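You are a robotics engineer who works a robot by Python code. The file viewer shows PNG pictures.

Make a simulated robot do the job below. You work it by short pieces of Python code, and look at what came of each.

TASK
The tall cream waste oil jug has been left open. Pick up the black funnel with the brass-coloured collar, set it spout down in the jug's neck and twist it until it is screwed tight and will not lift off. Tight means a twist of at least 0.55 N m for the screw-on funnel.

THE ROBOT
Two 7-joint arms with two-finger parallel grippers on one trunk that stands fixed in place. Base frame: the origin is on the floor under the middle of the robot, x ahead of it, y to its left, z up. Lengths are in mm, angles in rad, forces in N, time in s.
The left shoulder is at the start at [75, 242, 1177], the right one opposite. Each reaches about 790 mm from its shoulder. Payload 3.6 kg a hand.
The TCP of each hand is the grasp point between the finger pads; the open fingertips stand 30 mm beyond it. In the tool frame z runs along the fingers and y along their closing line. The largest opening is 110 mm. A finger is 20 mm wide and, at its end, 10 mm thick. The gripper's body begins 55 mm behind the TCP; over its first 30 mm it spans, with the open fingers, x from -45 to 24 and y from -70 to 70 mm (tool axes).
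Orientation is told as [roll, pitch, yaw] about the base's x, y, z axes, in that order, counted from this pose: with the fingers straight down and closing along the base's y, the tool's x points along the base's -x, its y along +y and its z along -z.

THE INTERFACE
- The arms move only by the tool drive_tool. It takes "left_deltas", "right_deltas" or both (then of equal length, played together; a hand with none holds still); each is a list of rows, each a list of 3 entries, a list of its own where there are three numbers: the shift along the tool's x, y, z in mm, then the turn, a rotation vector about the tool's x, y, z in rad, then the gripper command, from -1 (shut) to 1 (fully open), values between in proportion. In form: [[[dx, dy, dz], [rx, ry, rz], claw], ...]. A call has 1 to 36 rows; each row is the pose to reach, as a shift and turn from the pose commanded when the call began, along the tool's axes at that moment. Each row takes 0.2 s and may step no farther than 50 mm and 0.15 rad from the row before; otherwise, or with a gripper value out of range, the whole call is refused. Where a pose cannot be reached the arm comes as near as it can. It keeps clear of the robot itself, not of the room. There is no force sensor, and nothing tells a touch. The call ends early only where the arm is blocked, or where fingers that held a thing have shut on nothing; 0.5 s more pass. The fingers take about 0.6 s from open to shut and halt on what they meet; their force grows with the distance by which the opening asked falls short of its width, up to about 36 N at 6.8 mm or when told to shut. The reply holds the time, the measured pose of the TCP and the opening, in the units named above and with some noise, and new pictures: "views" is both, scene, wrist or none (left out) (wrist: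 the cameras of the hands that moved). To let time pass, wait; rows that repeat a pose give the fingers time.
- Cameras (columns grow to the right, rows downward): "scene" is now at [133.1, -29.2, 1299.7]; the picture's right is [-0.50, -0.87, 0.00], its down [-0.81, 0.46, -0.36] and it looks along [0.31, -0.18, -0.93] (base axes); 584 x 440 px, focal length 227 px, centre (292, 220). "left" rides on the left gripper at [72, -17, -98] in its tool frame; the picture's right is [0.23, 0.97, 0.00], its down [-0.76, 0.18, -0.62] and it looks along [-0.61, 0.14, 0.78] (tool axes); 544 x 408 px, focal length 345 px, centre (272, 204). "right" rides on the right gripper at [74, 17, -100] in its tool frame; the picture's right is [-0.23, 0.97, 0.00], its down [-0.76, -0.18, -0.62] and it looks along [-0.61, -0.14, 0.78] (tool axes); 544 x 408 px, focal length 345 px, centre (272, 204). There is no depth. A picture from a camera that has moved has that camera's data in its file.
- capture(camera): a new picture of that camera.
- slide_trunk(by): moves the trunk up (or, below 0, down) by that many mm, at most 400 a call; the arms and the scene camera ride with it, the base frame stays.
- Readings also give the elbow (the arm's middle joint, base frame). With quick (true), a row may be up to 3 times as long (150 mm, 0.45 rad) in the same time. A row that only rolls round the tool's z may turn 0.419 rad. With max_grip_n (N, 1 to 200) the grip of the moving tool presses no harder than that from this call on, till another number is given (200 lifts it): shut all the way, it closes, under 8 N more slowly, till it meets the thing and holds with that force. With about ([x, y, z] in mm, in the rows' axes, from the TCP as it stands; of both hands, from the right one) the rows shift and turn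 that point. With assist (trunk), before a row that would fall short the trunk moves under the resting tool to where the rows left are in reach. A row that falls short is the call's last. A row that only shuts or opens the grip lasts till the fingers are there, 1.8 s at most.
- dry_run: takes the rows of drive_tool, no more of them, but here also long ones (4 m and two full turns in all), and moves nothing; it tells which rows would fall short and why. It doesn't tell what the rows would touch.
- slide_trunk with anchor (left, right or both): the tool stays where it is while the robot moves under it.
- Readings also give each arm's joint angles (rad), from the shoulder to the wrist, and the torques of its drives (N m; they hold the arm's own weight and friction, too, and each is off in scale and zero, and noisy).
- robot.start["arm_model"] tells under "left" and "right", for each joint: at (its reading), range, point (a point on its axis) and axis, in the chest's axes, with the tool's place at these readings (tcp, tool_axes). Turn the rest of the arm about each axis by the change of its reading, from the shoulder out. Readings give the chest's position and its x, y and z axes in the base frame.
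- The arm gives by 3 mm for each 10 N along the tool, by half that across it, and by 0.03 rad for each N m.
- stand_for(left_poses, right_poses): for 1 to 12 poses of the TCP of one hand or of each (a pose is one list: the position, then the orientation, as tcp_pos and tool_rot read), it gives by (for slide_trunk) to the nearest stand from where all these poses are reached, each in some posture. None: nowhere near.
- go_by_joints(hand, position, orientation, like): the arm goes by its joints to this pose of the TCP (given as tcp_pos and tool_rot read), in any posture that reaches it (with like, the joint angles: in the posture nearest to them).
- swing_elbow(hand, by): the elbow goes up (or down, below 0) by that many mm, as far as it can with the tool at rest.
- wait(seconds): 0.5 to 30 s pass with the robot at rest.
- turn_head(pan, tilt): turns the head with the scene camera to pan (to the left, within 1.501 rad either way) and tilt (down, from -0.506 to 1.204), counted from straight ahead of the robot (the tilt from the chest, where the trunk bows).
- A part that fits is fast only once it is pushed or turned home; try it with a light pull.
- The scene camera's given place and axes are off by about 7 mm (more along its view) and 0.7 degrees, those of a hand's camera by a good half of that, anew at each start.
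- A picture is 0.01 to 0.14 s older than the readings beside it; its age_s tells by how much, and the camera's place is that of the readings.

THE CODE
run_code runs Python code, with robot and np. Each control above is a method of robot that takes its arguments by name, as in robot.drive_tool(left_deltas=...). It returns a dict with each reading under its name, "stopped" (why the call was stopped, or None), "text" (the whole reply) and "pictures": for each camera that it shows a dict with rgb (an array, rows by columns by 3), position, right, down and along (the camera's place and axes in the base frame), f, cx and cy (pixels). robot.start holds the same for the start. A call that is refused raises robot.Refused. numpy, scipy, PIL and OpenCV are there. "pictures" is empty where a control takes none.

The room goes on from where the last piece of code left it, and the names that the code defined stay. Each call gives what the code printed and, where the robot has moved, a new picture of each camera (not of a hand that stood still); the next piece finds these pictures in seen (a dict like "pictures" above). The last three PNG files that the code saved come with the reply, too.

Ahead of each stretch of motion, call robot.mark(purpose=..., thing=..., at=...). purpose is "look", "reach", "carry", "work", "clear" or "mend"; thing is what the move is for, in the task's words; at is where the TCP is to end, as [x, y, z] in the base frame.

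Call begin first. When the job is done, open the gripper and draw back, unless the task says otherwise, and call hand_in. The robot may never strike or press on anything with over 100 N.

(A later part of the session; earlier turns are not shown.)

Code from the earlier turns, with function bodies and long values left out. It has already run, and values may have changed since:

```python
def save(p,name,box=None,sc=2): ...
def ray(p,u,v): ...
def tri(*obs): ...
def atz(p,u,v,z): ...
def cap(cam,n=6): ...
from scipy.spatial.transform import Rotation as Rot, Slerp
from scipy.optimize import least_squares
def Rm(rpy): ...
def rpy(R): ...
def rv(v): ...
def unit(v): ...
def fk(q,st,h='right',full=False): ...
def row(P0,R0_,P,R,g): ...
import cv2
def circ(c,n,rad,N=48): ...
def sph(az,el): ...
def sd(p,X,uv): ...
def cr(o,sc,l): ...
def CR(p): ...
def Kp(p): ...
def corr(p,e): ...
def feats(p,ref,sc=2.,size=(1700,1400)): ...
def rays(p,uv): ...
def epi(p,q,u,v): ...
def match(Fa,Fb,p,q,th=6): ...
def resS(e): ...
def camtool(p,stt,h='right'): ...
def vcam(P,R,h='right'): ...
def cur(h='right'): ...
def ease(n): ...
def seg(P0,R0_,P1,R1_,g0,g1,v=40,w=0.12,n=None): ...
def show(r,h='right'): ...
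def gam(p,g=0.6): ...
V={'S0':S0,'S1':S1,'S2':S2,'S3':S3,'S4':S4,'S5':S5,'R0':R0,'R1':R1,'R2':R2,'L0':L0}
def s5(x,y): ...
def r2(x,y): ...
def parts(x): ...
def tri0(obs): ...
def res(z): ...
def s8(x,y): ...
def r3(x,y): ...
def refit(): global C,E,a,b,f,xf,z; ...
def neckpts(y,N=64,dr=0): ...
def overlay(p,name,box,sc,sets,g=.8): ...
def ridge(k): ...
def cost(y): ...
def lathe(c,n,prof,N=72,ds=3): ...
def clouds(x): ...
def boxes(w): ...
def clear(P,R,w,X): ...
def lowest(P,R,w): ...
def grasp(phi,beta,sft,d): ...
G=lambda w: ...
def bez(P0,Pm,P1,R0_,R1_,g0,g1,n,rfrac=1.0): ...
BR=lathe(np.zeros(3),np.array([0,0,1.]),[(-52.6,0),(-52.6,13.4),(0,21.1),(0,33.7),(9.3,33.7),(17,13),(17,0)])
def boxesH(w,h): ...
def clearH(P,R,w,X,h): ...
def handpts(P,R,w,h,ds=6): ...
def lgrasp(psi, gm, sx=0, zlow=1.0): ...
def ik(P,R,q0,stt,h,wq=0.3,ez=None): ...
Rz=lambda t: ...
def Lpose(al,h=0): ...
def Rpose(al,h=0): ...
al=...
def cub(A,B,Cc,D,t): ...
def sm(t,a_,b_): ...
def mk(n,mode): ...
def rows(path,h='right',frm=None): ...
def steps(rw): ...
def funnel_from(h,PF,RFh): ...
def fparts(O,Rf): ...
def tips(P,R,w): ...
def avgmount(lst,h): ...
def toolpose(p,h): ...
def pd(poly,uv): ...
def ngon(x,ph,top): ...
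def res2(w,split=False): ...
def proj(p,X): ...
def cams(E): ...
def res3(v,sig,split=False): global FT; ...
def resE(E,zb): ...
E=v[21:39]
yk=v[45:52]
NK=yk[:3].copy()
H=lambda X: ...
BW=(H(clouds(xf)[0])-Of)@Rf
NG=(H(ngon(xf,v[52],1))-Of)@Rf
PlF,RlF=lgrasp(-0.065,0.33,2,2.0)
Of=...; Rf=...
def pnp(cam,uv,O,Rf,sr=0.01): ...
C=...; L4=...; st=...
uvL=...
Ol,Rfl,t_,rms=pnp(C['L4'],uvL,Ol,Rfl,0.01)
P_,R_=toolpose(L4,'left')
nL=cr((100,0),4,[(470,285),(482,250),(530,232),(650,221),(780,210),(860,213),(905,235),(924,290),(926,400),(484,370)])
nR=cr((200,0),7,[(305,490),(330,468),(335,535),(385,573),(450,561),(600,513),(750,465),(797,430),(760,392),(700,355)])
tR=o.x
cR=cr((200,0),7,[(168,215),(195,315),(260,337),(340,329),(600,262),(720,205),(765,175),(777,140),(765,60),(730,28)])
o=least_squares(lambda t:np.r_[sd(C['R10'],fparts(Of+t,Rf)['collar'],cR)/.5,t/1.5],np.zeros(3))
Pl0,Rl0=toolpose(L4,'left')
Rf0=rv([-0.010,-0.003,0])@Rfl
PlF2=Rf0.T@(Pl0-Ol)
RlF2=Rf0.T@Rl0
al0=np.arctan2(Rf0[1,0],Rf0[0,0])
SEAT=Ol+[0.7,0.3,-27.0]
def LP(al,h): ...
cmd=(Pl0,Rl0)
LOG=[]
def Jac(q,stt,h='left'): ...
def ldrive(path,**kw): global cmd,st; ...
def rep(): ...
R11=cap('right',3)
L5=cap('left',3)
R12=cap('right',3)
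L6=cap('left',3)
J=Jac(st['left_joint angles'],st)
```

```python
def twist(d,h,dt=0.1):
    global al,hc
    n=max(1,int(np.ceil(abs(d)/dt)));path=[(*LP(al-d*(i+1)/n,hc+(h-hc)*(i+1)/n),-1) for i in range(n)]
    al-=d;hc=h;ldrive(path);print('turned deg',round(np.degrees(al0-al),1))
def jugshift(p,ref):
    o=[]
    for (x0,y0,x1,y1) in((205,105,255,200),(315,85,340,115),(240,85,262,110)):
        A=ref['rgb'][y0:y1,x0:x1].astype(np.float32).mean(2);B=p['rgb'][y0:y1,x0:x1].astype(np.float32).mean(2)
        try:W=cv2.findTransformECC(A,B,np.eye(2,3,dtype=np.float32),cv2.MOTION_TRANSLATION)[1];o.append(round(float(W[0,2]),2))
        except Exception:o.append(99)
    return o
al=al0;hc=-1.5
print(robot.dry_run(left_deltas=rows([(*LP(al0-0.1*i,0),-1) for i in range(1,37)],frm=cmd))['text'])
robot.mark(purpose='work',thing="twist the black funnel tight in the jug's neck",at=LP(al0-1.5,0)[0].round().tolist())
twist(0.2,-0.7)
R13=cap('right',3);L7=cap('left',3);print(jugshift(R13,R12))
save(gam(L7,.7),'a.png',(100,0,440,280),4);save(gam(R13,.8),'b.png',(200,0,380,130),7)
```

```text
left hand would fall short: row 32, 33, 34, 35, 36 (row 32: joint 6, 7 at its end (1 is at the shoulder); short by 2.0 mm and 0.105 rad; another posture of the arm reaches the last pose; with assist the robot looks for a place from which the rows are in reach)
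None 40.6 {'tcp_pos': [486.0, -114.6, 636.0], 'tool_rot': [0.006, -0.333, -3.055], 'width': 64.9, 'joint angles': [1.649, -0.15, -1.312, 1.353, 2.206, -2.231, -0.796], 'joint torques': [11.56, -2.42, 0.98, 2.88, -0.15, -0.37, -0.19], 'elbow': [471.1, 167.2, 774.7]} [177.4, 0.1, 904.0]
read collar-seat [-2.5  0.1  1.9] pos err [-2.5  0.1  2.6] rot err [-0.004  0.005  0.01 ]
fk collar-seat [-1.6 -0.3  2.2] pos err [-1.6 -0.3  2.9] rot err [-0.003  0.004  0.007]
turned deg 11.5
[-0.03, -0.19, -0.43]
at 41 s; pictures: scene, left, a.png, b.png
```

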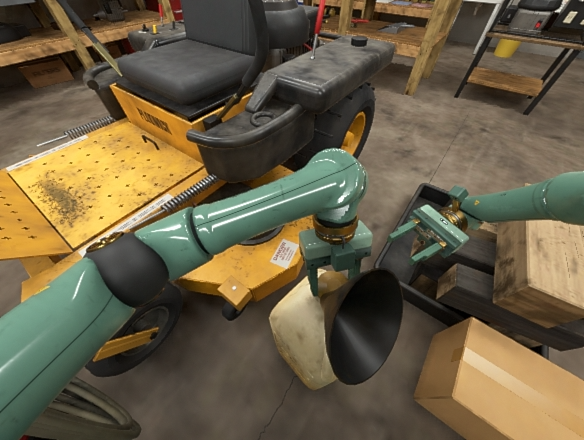

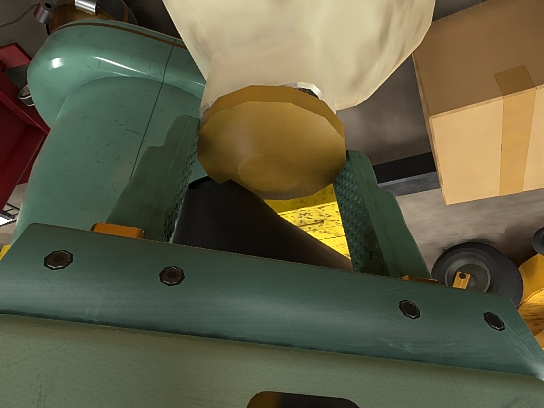

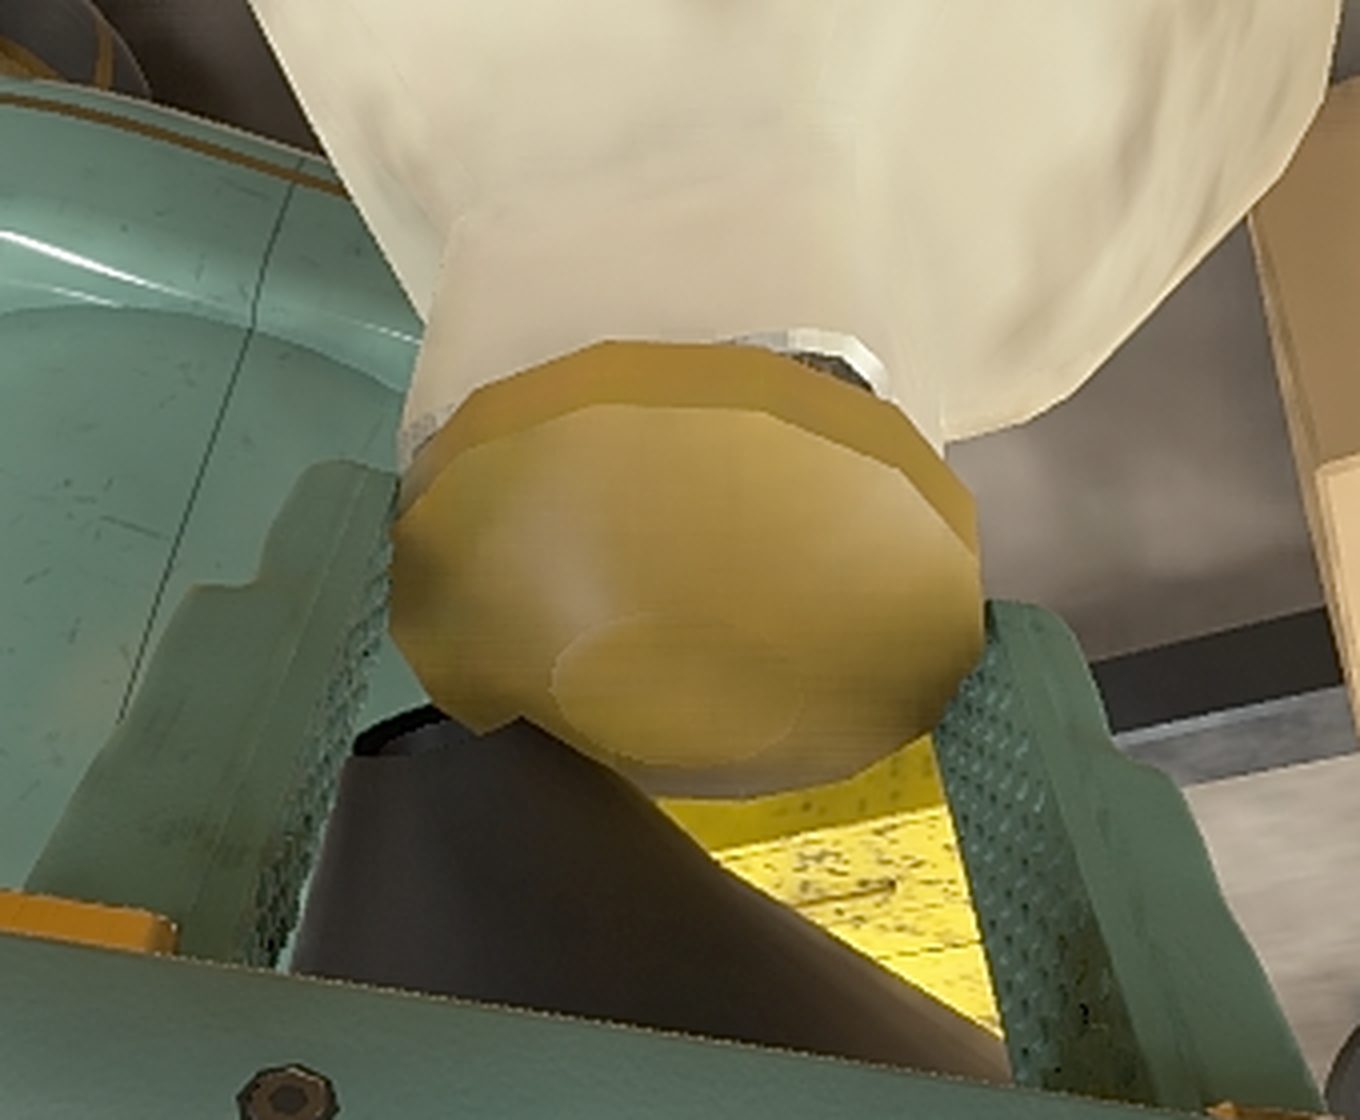

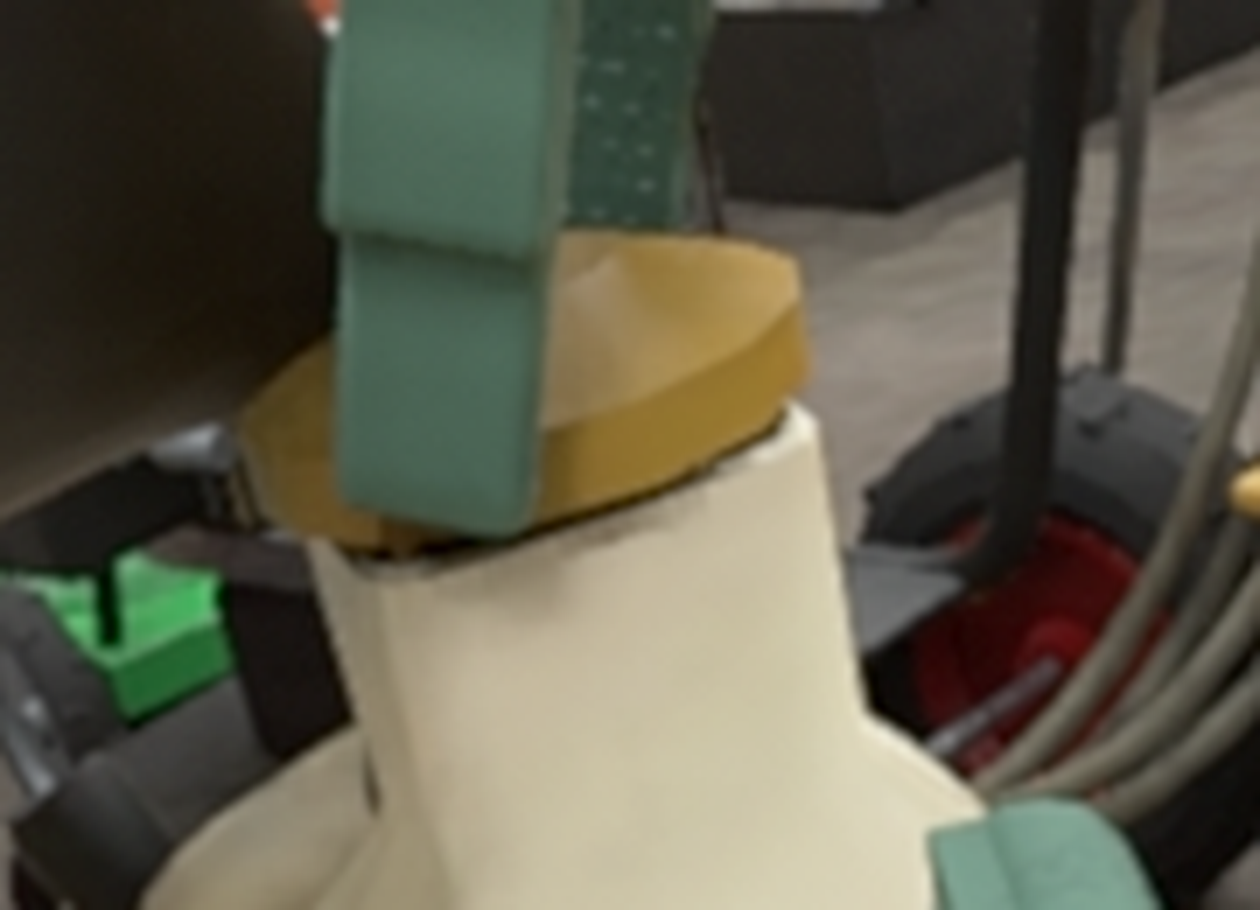

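```python
def foreclear():
    P,R,pts=fk(st['left_joint angles'],st,'left',True);Rf_=R@RlF2.T;X=BW@Rf_.T+P-Rf_@PlF2;A,B=pts[3],pts[5];t=np.clip((X-A)@(B-A)/((B-A)@(B-A)),0,1)
    return round(float(np.linalg.norm(X-A-np.outer(t,B-A),axis=1).min()-35),1)
def lag():return np.mean([Rot.from_matrix(R@cmd[1].T).as_rotvec()[2] for R in(cur('left')[1],fk(st['left_joint angles'],st,'left')[1])])
for i in range(4):
    twist(0.25,-0.7,0.125);Rn=cap('right',2);js=jugshift(Rn,R12);fc=foreclear();print('jug',js,'forearm clearance',fc,'lag',round(lag(),4))
    if st['stopped'] or abs(st['left_joint torques'][6])>0.38 or lag()>0.016 or abs(js[0])>1.5 or fc<18:break
Ln=cap('left',3)
save(gam(Ln,.7),'a.png',(100,0,440,280),4);save(gam(Rn,.8),'b.png',(200,0,380,130),7)
```

```text
None 41.3 {'tcp_pos': [486.1, -118.1, 636.8], 'tool_rot': [0.003, -0.333, 2.98], 'width': 64.9, 'joint angles': [1.667, -0.208, -1.328, 1.274, 2.267, -2.334, -0.981], 'joint torques': [11.88, -3.24, 1.02, 3.21, -0.16, -0.19, -0.18], 'elbow': [470.8, 148.5, 782.9]} [177.4, 0.3, 904.1]
read collar-seat [-2.5 -1.1  2.7] pos err [-2.5 -1.1  3.4] rot err [0.    0.005 0.011]
fk collar-seat [-1.4 -0.3  2.1] pos err [-1.4 -0.3  2.8] rot err [-0.001  0.005  0.009]
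turned deg 25.8
jug [0.05, -0.07, -0.24] forearm clearance 87.7 lag 0.0102
None 42.0 {'tcp_pos': [486.3, -119.7, 636.9], 'tool_rot': [0.005, -0.333, 2.731], 'width': 64.9, 'joint angles': [1.681, -0.26, -1.347, 1.216, 2.314, -2.435, -1.155], 'joint torques': [11.97, -3.63, 1.41, 4.0, -0.04, 0.03, -0.15], 'elbow': [467.6, 133.0, 786.9]} [177.7, -0.0, 903.9]
read collar-seat [-1.8 -0.5  2.8] pos err [-1.8 -0.5  3.5] rot err [-0.     0.006  0.013]
fk collar-seat [-1.2 -0.1  1.5] pos err [-1.2 -0.1  2.2] rot err [0.001 0.005 0.01 ]
turned deg 40.1
jug [-0.18, -0.22, -0.27] forearm clearance 71.6 lag 0.0113
None 42.8 {'tcp_pos': [485.0, -121.9, 637.5], 'tool_rot': [0.005, -0.333, 2.476], 'width': 64.9, 'joint angles': [1.742, -0.298, -1.429, 1.176, 2.346, -2.423, -1.395], 'joint torques': [12.74, -1.52, 1.48, 3.16, -0.25, -0.33, -0.17], 'elbow': [467.8, 121.5, 801.8]} [177.4, 0.1, 904.1]
read collar-seat [-2.  -0.7  3.4] pos err [-2.  -0.7  4.1] rot err [0.001 0.006 0.008]
fk collar-seat [-1.1 -0.2  2.2] pos err [-1.1 -0.2  2.9] rot err [0.001 0.005 0.01 ]
turned deg 54.4
jug [-0.07, -0.25, -0.42] forearm clearance 57.8 lag 0.0088
None 43.6 {'tcp_pos': [482.9, -123.8, 636.9], 'tool_rot': [0.006, -0.332, 2.222], 'width': 64.9, 'joint angles': [1.759, -0.335, -1.466, 1.166, 2.356, -2.473, -1.587], 'joint torques': [11.21, -1.84, 1.57, 1.92, -0.43, -0.49, -0.11], 'elbow': [464.5, 112.3, 807.8]} [177.5, -0.0, 903.8]
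read collar-seat [-2.6 -0.9  2.8] pos err [-2.6 -0.9  3.5] rot err [0.001 0.005 0.004]
fk collar-seat [-2.6 -0.7  1.6] pos err [-2.6 -0.7  2.3] rot err [0.002 0.006 0.002]
turned deg 68.8
jug [0.08, -0.09, -0.05] forearm clearance 44.2 lag 0.0032
at 44 s; pictures: scene, left, a.png, b.png
```

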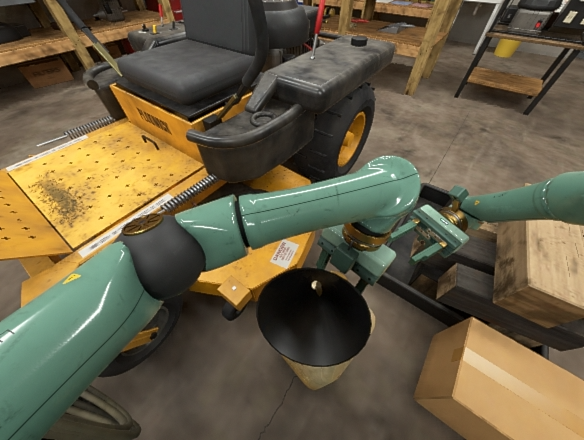

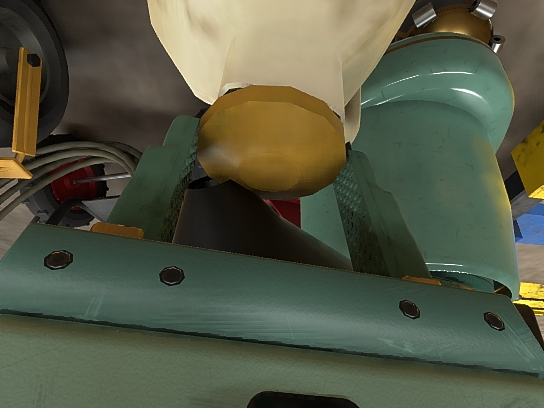

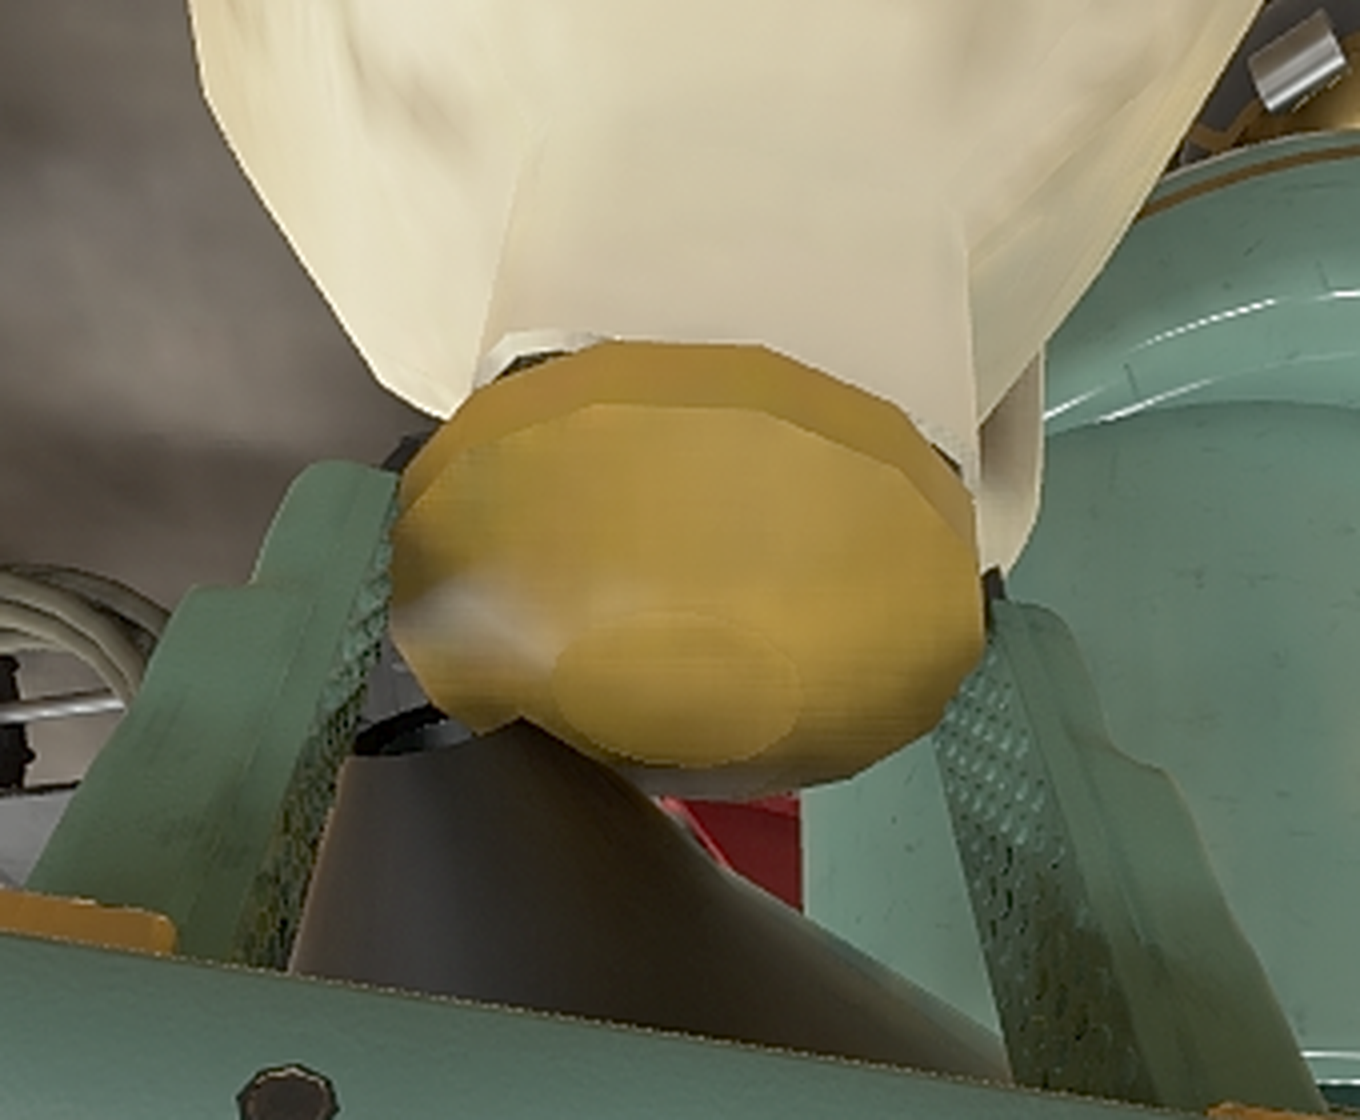

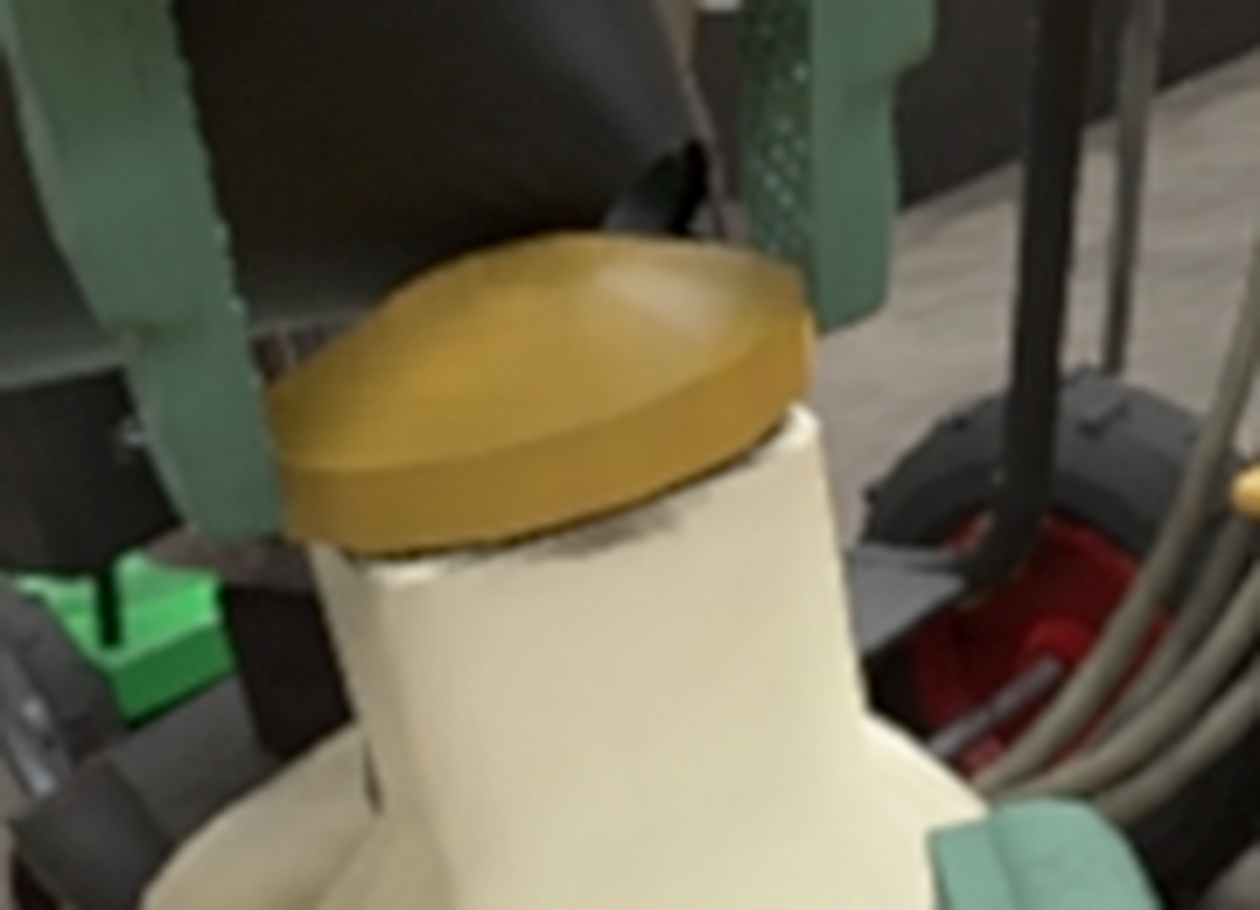

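```python
for i in range(7):
    twist(0.25,-0.7,0.125);Rn=cap('right',2);js=jugshift(Rn,R12);fc=foreclear();print('jug',js,'forearm clearance',fc,'lag',round(lag(),4))
    if st['stopped'] or abs(st['left_joint torques'][6])>0.36 or lag()>0.017 or abs(js[0])>1.5 or fc<15:break
Ln=cap('left',3)
save(gam(Ln,.7),'a.png',(100,0,440,280),4);save(gam(Rn,.8),'b.png',(200,0,380,130),7)
```

```text
None 44.3 {'tcp_pos': [481.4, -124.8, 635.7], 'tool_rot': [0.005, -0.331, 1.975], 'width': 64.9, 'joint angles': [1.791, -0.356, -1.52, 1.18, 2.342, -2.468, -1.799], 'joint torques': [11.26, -2.22, 1.77, 2.56, -0.44, -0.42, -0.14], 'elbow': [467.3, 104.1, 816.0]} [177.5, -0.0, 903.9]
read collar-seat [-2.2 -0.7  1.6] pos err [-2.2 -0.7  2.3] rot err [0.002 0.004 0.007]
fk collar-seat [-1.6 -0.2  1.5] pos err [-1.6 -0.2  2.2] rot err [0.003 0.001 0.007]
turned deg 83.1
jug [0.06, -0.14, -0.19] forearm clearance 40.0 lag 0.0072
None 45.1 {'tcp_pos': [479.6, -125.4, 636.2], 'tool_rot': [0.006, -0.331, 1.724], 'width': 64.9, 'joint angles': [1.794, -0.367, -1.541, 1.222, 2.313, -2.499, -1.986], 'joint torques': [11.13, -1.96, 1.73, 2.71, -0.42, -0.35, -0.1], 'elbow': [465.8, 101.8, 818.1]} [177.7, -0.1, 903.5]
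read collar-seat [-1.9 -0.6  2.1] pos err [-1.9 -0.6  2.8] rot err [0.003 0.004 0.006]
fk collar-seat [-2.3 -0.2  1.1] pos err [-2.3 -0.2  1.8] rot err [0.003 0.002 0.002]
turned deg 97.4
jug [0.04, -0.14, -0.28] forearm clearance 38.1 lag 0.0043
None 45.8 {'tcp_pos': [477.5, -125.2, 635.9], 'tool_rot': [0.007, -0.331, 1.474], 'width': 64.9, 'joint angles': [1.815, -0.367, -1.581, 1.278, 2.26, -2.466, -2.206], 'joint torques': [11.0, -0.94, 1.73, 2.38, 0.0, -0.2, -0.16], 'elbow': [465.0, 102.7, 822.7]} [177.4, -0.0, 903.9]
read collar-seat [-1.8 -0.2  1.8] pos err [-1.8 -0.2  2.5] rot err [0.004 0.004 0.006]
fk collar-seat [-2.1 -0.2  1.1] pos err [-2.1 -0.2  1.8] rot err [0.004 0.001 0.005]
turned deg 111.7
jug [0.04, -0.08, -0.14] forearm clearance 41.6 lag 0.0057
None 46.5 {'tcp_pos': [472.8, -124.7, 635.1], 'tool_rot': [0.005, -0.33, 1.224], 'width': 64.9, 'joint angles': [1.815, -0.354, -1.595, 1.354, 2.196, -2.456, -2.407], 'joint torques': [10.12, -1.15, 1.91, 2.0, -0.24, -0.24, -0.11], 'elbow': [464.4, 108.0, 820.2]} [177.4, -0.0, 903.9]
read collar-seat [-4.2 -0.1  1. ] pos err [-4.2 -0.1  1.7] rot err [0.003 0.002 0.006]
fk collar-seat [-2.5 -0.2  1.1] pos err [-2.5 -0.2  1.8] rot err [0.003 0.002 0.008]
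turned deg 126.1
jug [0.05, -0.06, -0.04] forearm clearance 45.1 lag 0.0069
None 47.3 {'tcp_pos': [472.8, -124.1, 634.6], 'tool_rot': [0.005, -0.33, 0.973], 'width': 64.9, 'joint angles': [1.772, -0.33, -1.573, 1.442, 2.122, -2.51, -2.581], 'joint torques': [10.15, -0.63, 2.39, 2.32, -0.19, -0.23, -0.15], 'elbow': [465.0, 109.6, 805.6]} [177.4, -0.0, 903.9]
read collar-seat [-2.1 -0.4  0.5] pos err [-2.1 -0.4  1.2] rot err [0.003 0.001 0.005]
fk collar-seat [-1.9 -0.   1.2] pos err [-1.9 -0.   1.9] rot err [ 0.003 -0.002  0.006]
turned deg 140.4
jug [0.07, -0.14, -0.12] forearm clearance 46.8 lag 0.0053
None 48.1 {'tcp_pos': [470.3, -123.2, 635.4], 'tool_rot': [0.004, -0.33, 0.727], 'width': 64.9, 'joint angles': [1.714, -0.3, -1.543, 1.529, 2.044, -2.562, -2.772], 'joint torques': [10.02, -2.27, 2.68, 2.79, -0.3, -0.04, -0.09], 'elbow': [463.2, 122.6, 792.7]} [177.3, 0.4, 903.9]
read collar-seat [-2.9 -0.9  1.3] pos err [-2.9 -0.9  2. ] rot err [ 0.003 -0.001  0.009]
fk collar-seat [-2.5  0.   0.6] pos err [-2.5  0.   1.3] rot err [ 0.003 -0.     0.007]
turned deg 154.7
jug [0.11, -0.17, -0.24] forearm clearance 50.5 lag 0.0077
None 48.8 {'tcp_pos': [469.4, -120.2, 635.7], 'tool_rot': [0.005, -0.331, 0.475], 'width': 64.9, 'joint angles': [1.628, -0.26, -1.492, 1.621, 1.96, -2.635, -2.979], 'joint torques': [10.14, -2.05, 2.28, 3.12, -0.21, -0.31, -0.09], 'elbow': [459.9, 136.8, 768.0]} [177.3, -0.0, 904.4]
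read collar-seat [-2.4  0.4  1.6] pos err [-2.4  0.4  2.3] rot err [ 0.004 -0.002  0.007]
fk collar-seat [-1.9  0.4  0.6] pos err [-1.9  0.4  1.3] rot err [ 0.002 -0.001  0.007]
turned deg 169.0
jug [-0.02, -0.21, -0.38] forearm clearance 56.2 lag 0.0068
at 49 s; pictures: scene, left, a.png, b.png
```

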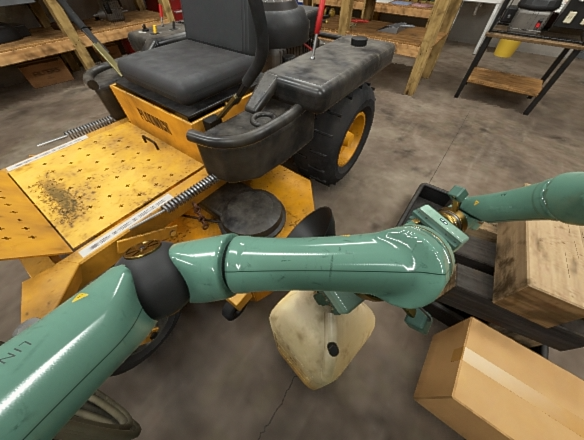

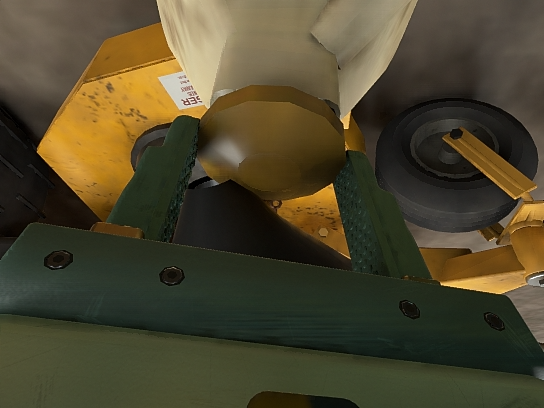

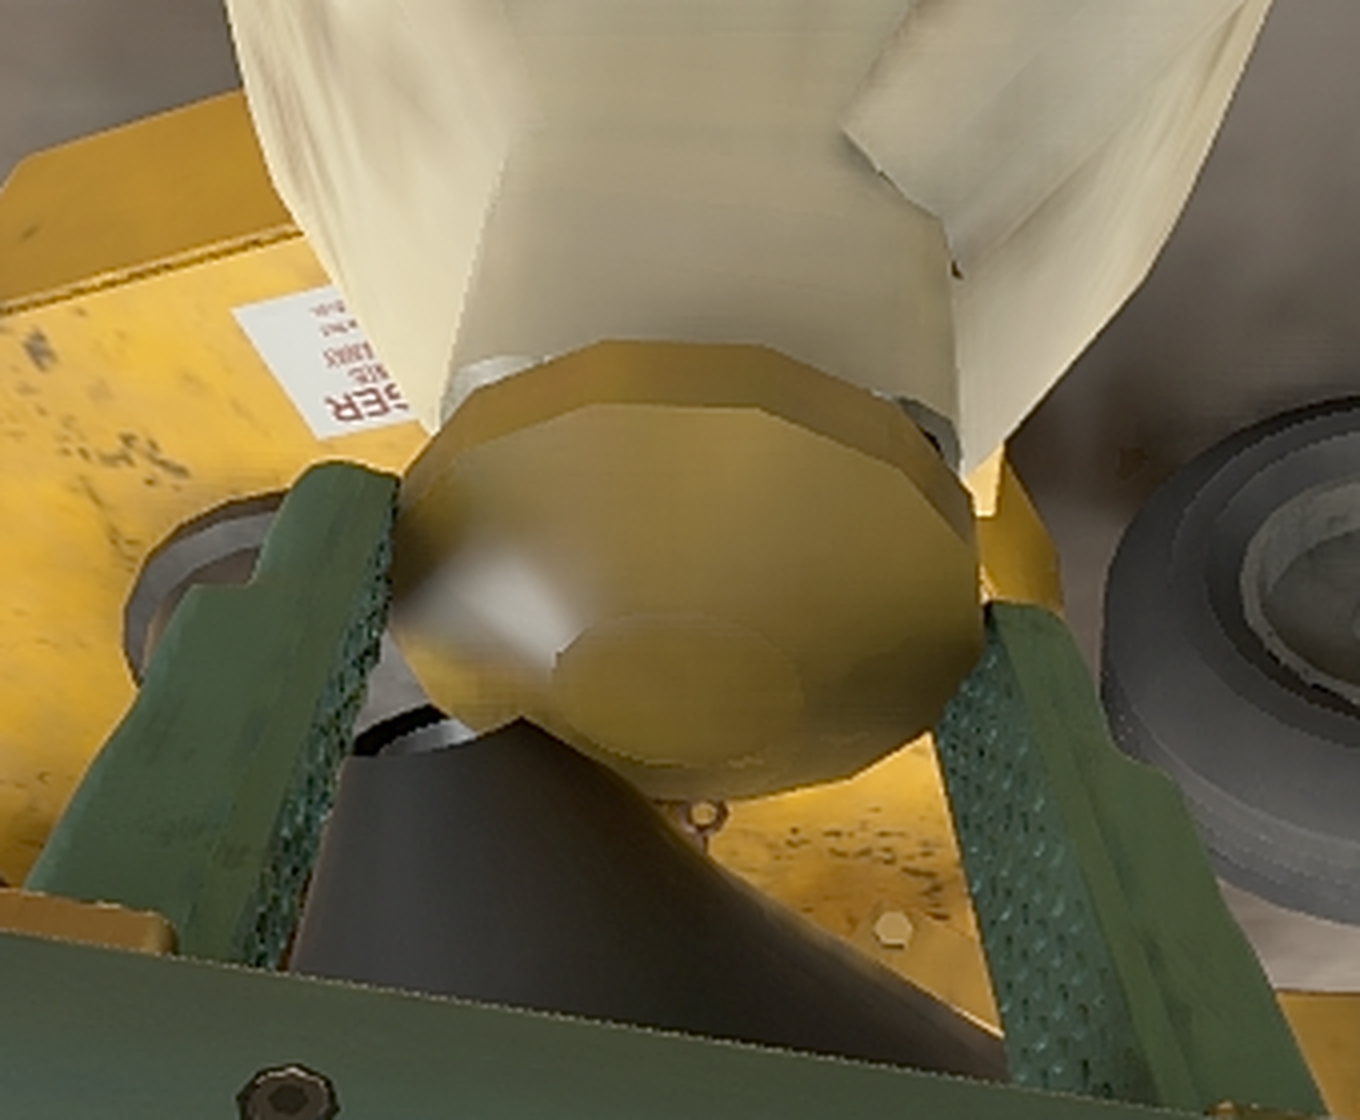

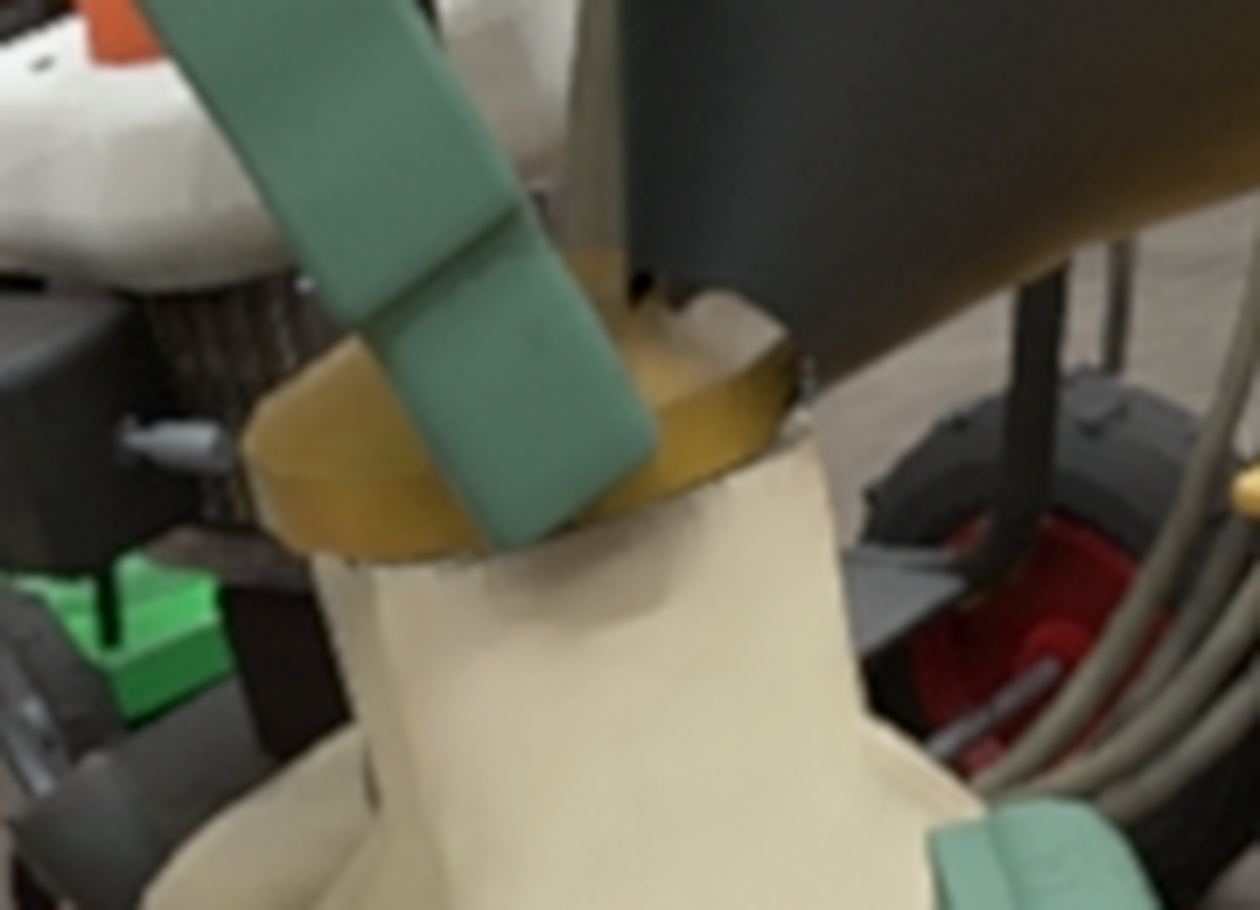

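```python
print('alpha',np.degrees(al)%360)
for ez in (800,900,980):
    q=np.array(st['left_joint angles']);q[6]=2.9
    for A in (al,al-0.12):
        qq,e,el=ik(*LP(A,0.5),q,st,'left',ez=ez);print('left',ez,round(np.degrees(A)%360),qq.round(2),round(e,1),el.round())
for q in ([1.2,1.0,-1.5,2.2,1.5,-1.5,1.0],[1.2,1.0,-1.5,2.2,-2.5,1.5,-2.5],[-0.9,2.3,0.5,2.2,-2.5,1.5,-2.5]):
    for A in (31,0,-45,-90,-120):
        q,e,el=ik(*LP(np.radians(A),0.5),q,st,'right',ez=820);print('right',A,q.round(2),round(e,1),el.round())
# left: up along the fingers, one turn back, down again
Pg_,Rg_=LP(al,0.5);up=Pg_-Rg_[:,2]*90
rw=[row(*cmd,up,Rg_,0.5)]
for t in np.linspace(0,1,17)[1:]:
    rw.append([rw[0][0],[0,0,-2*np.pi*t],0.5])
rw+= [[[0,0,-45],[0,0,-2*np.pi],0.5],[[0,0,-1],[0,0,-2*np.pi],0.5]]
print(robot.dry_run(left_deltas=rw)['text'])
for hh in (60,80,100,120):
  for ex in (0,15,30):
    print(hh,ex,min(min(clearH(PlF2-RlF2[:,2]*hh-[ex,0,0],RlF2@Rz(t),78,BW[::3],'left').values()) for t in np.linspace(0,6.28,25)))
```

```text
alpha 30.21751519110677
left 800 30 [ 2.12 -0.31 -1.85  1.62  1.95 -1.84  3.  ] 0.8 [484. 121. 897.]
left 800 23 [ 1.87 -0.24 -1.67  1.66  1.87 -2.17  3.  ] 0.3 [484. 140. 830.]
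left 900 30 [ 2.13 -0.31 -1.86  1.62  1.96 -1.83  3.  ] 0.0 [483. 120. 900.]
left 900 23 [ 2.13 -0.29 -1.86  1.66  1.91 -1.8   2.9 ] 0.0 [486. 126. 900.]
left 980 30 [ 2.38 -0.4  -2.03  1.62  2.04 -1.47  2.87] 0.1 [463.  96. 963.]
left 980 23 [ 2.42 -0.4  -2.06  1.66  2.   -1.38  2.76] 0.0 [460.  96. 975.]
right 31 [ 1.77  0.77 -1.61  2.47  1.48 -1.77  1.77] 0.0 [ 426. -439.  820.]
right 0 [ 1.81  0.62 -1.65  2.43  1.63 -2.07  2.56] 0.0 [ 455. -399.  820.]
right -45 [ 2.88 -0.24 -2.57  2.25  1.85 -0.66  3.  ] 5.7 [ 421. -152. 1092.]
right -90 [ 2.95 -0.33 -2.57  2.06  2.71 -0.77  3.  ] 41.3 [ 400. -126. 1101.]
right -120 [ 2.83 -0.06 -2.57  1.98  2.86 -0.85  3.  ] 125.4 [ 438. -207. 1088.]
right 31 [ 1.78  0.77 -1.61  2.47 -2.76  1.77 -2.46] 0.0 [ 426. -439.  820.]
right 0 [ 1.87  0.61 -1.71  2.43 -2.86  2.01 -1.92] 0.1 [ 459. -397.  833.]
right -45 [ 1.86  0.44 -1.67  2.27 -2.86  2.33 -1.34] 0.0 [ 481. -349.  828.]
right -90 [ 1.83  0.4  -1.59  2.07 -2.72  2.44 -0.78] 0.0 [ 484. -335.  820.]
right -120 [ 1.83  0.43 -1.56  1.97 -2.53  2.36 -0.3 ] 0.0 [ 481. -344.  820.]
right 31 [-1.15  2.39  1.31  2.47 -2.66  1.59 -2.29] 0.0 [ 440. -434.  864.]
right 0 [-1.15  2.55  1.32  2.43 -2.77  1.88 -1.79] 0.0 [ 467. -392.  862.]
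right -45 [-1.15  2.57  1.37  2.34 -2.67  2.06 -1.21] 33.6 [ 470. -388.  863.]
right -90 [-1.15  2.57  1.41  2.19 -2.44  2.09 -0.59] 47.3 [ 470. -387.  865.]
right -120 [-1.15  2.57  1.43  2.09 -2.26  2.03 -0.14] 40.7 [ 470. -387.  865.]
every row is in reach
60 0 -2.8
60 15 10.2
60 30 24.5
80 0 5.3
80 15 19.8
80 30 34.4
100 0 15.5
100 15 29.9
100 30 44.5
120 0 26.2
120 15 40.6
120 30 54.8
at 49 s; pictures: scene
```

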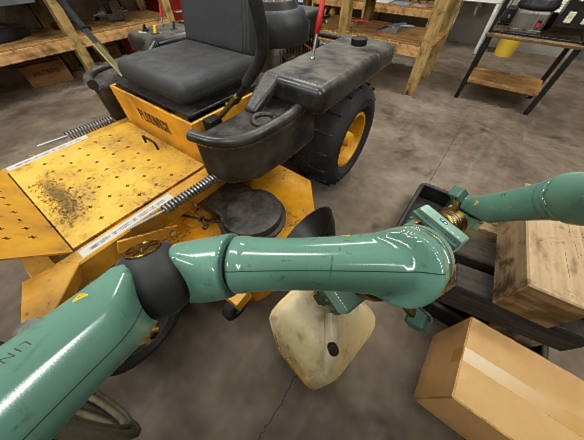

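```python
Pg_,Rg_=LP(al,0.7);ex_=-Rz(al)[:,0]
hs=[0,14,42,75,100,114]+[120]*10+[114,100,75,50,30]
rl_=np.r_[0,0,0,0,np.cumsum([.2,.36]+[.41]*12+[.41,.3,.0])];rl_=np.minimum(rl_*(2*np.pi-0.04)/rl_[-1],9)
print(len(hs),len(rl_),np.diff(rl_).max())
Rf_=Rz(al);X=BW@Rf_.T+SEAT+[0,0,.7];X=np.vstack([X,BR@Rf_.T+SEAT])
path=[(Pg_-Rg_[:,2]*h_+ex_*min(8,max(0,h_-30)/8),Rg_@Rz(-t),G(80)) for h_,t in zip(hs,rl_)]
rw=[[(cmd[1].T@(P-cmd[0])).tolist(),[0,0,-float(t)],G(80)] for (P,R,g),t in zip(path,rl_)]
print([min(clearH(P,R,80,X,'left').values()) for P,R,g in path],steps(rw))
print(robot.dry_run(left_deltas=rw+[[(cmd[1].T@(Pg_-cmd[0])).tolist(),rw[-1][1],G(80)]])['text'])
```

```text
21 21 0.41352277478895516
[5.9, 10.8, 30.6, 44.6, 62.7, 57.8, 45.0, 34.8, 33.7, 34.2, 44.2, 60.9, 69.8, 54.1, 39.8, 33.1, 29.9, 27.6, 29.9, 32.9, 22.2] (np.float64(34.5), np.float64(0.414))
every row is in reach
at 49 s; pictures: scene
```

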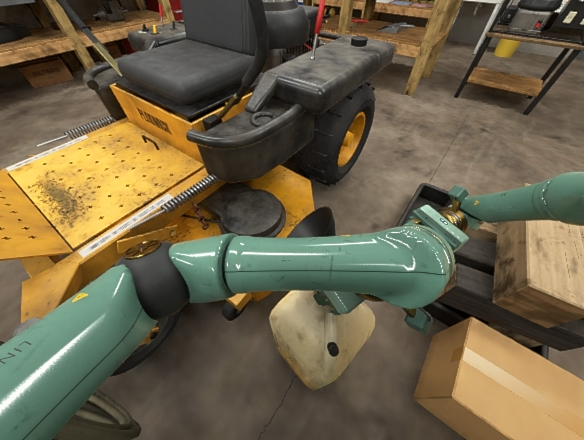

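```python
Rb=Rn
robot.mark(purpose='reach',thing="the funnel's collar, a fresh grip as the wrist is at its end",at=Pg_.round().tolist())
try:
    st=robot.drive_tool(left_deltas=rw);cmd=path[-1][:2];LOG.append((st,cmd));rep()
    Rn=cap('right',3);L8=cap('left',5);V.update(L8=L8);C=cams(E)
    overlay(C['L8'],'a.png',(100,0,440,280),4,[(NG@Rf_.T+SEAT+[-2,0,.7],'blue')],.7);save(gam(Rn,.8),'b.png',(200,0,380,130),7)
except robot.Refused as e: print('refused',e)
```

```text
refused row 5 steps farther than a row can; nothing moved
at 49 s; pictures: scene
```

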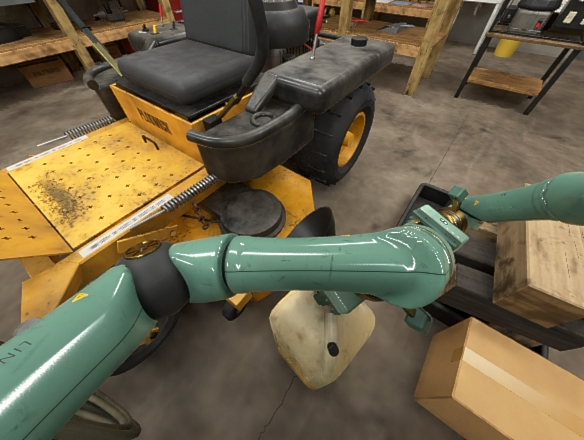

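```python
hs=[0,14,45,80,108,120]+[120]*14+[108,80,50,30]
dr=np.r_[0,0,0,.08,.145,.145,[0]*14,.145,.145,.06,0];dr[6:20]=(2*np.pi-0.04-dr.sum())/14;rl_=np.cumsum(dr)
path=[(Pg_-Rg_[:,2]*h_+ex_*min(8,max(0,h_-30)/8),Rg_@Rz(-t),G(80)) for h_,t in zip(hs,rl_)]
rw=[[(cmd[1].T@(P-cmd[0])).tolist(),[0,0,-float(t)],G(80)] for (P,R,g),t in zip(path,rl_)]
cl=[min(clearH(P,R,80,X,'left').values()) for P,R,g in path];print(cl,steps(rw))
d=robot.dry_run(left_deltas=rw+[[(cmd[1].T@(Pg_-cmd[0])).tolist(),rw[-1][1],G(80)]]);print(d['text'])
if 'short' not in d['text'] and min(cl[2:])>20:
    st=robot.drive_tool(left_deltas=rw);cmd=path[-1][:2];LOG.append((st,cmd));rep()
    Rn=cap('right',3);L8=cap('left',5);V.update(L8=L8);C=cams(E)
    overlay(C['L8'],'a.png',(100,0,440,280),4,[(NG@Rf_.T+SEAT+[-2,0,.7],'blue')],.7);save(gam(Rn,.8),'b.png',(200,0,380,130),7)
```

```text
[5.9, 10.8, 32.8, 50.1, 66.3, 68.0, 52.8, 39.5, 33.1, 33.1, 36.3, 47.8, 64.7, 67.5, 52.2, 39.1, 33.1, 33.1, 36.7, 48.4, 49.2, 43.2, 32.9, 22.2] (np.float64(36.6), np.float64(0.395))
every row is in reach
None 54.1 {'tcp_pos': [460.9, -125.6, 663.6], 'tool_rot': [0.012, -0.326, 0.429], 'width': 79.8, 'joint angles': [2.484, -0.408, -1.991, 1.655, 2.126, -1.463, 2.833], 'joint torques': [10.95, 4.83, 2.46, -2.12, -0.44, -0.36, -0.08], 'elbow': [452.2, 92.9, 993.4]} [177.6, 0.1, 904.0]
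read collar-seat [-11.   -5.2  29.4] pos err [-2.3 -0.9  0.3] rot err [-0.004 -0.     0.001]
fk collar-seat [-10.5  -3.3  29.1] pos err [-1.8  1.1 -0. ] rot err [-0.005 -0.001  0.002]
at 54 s; pictures: scene, left, a.png, b.png
```

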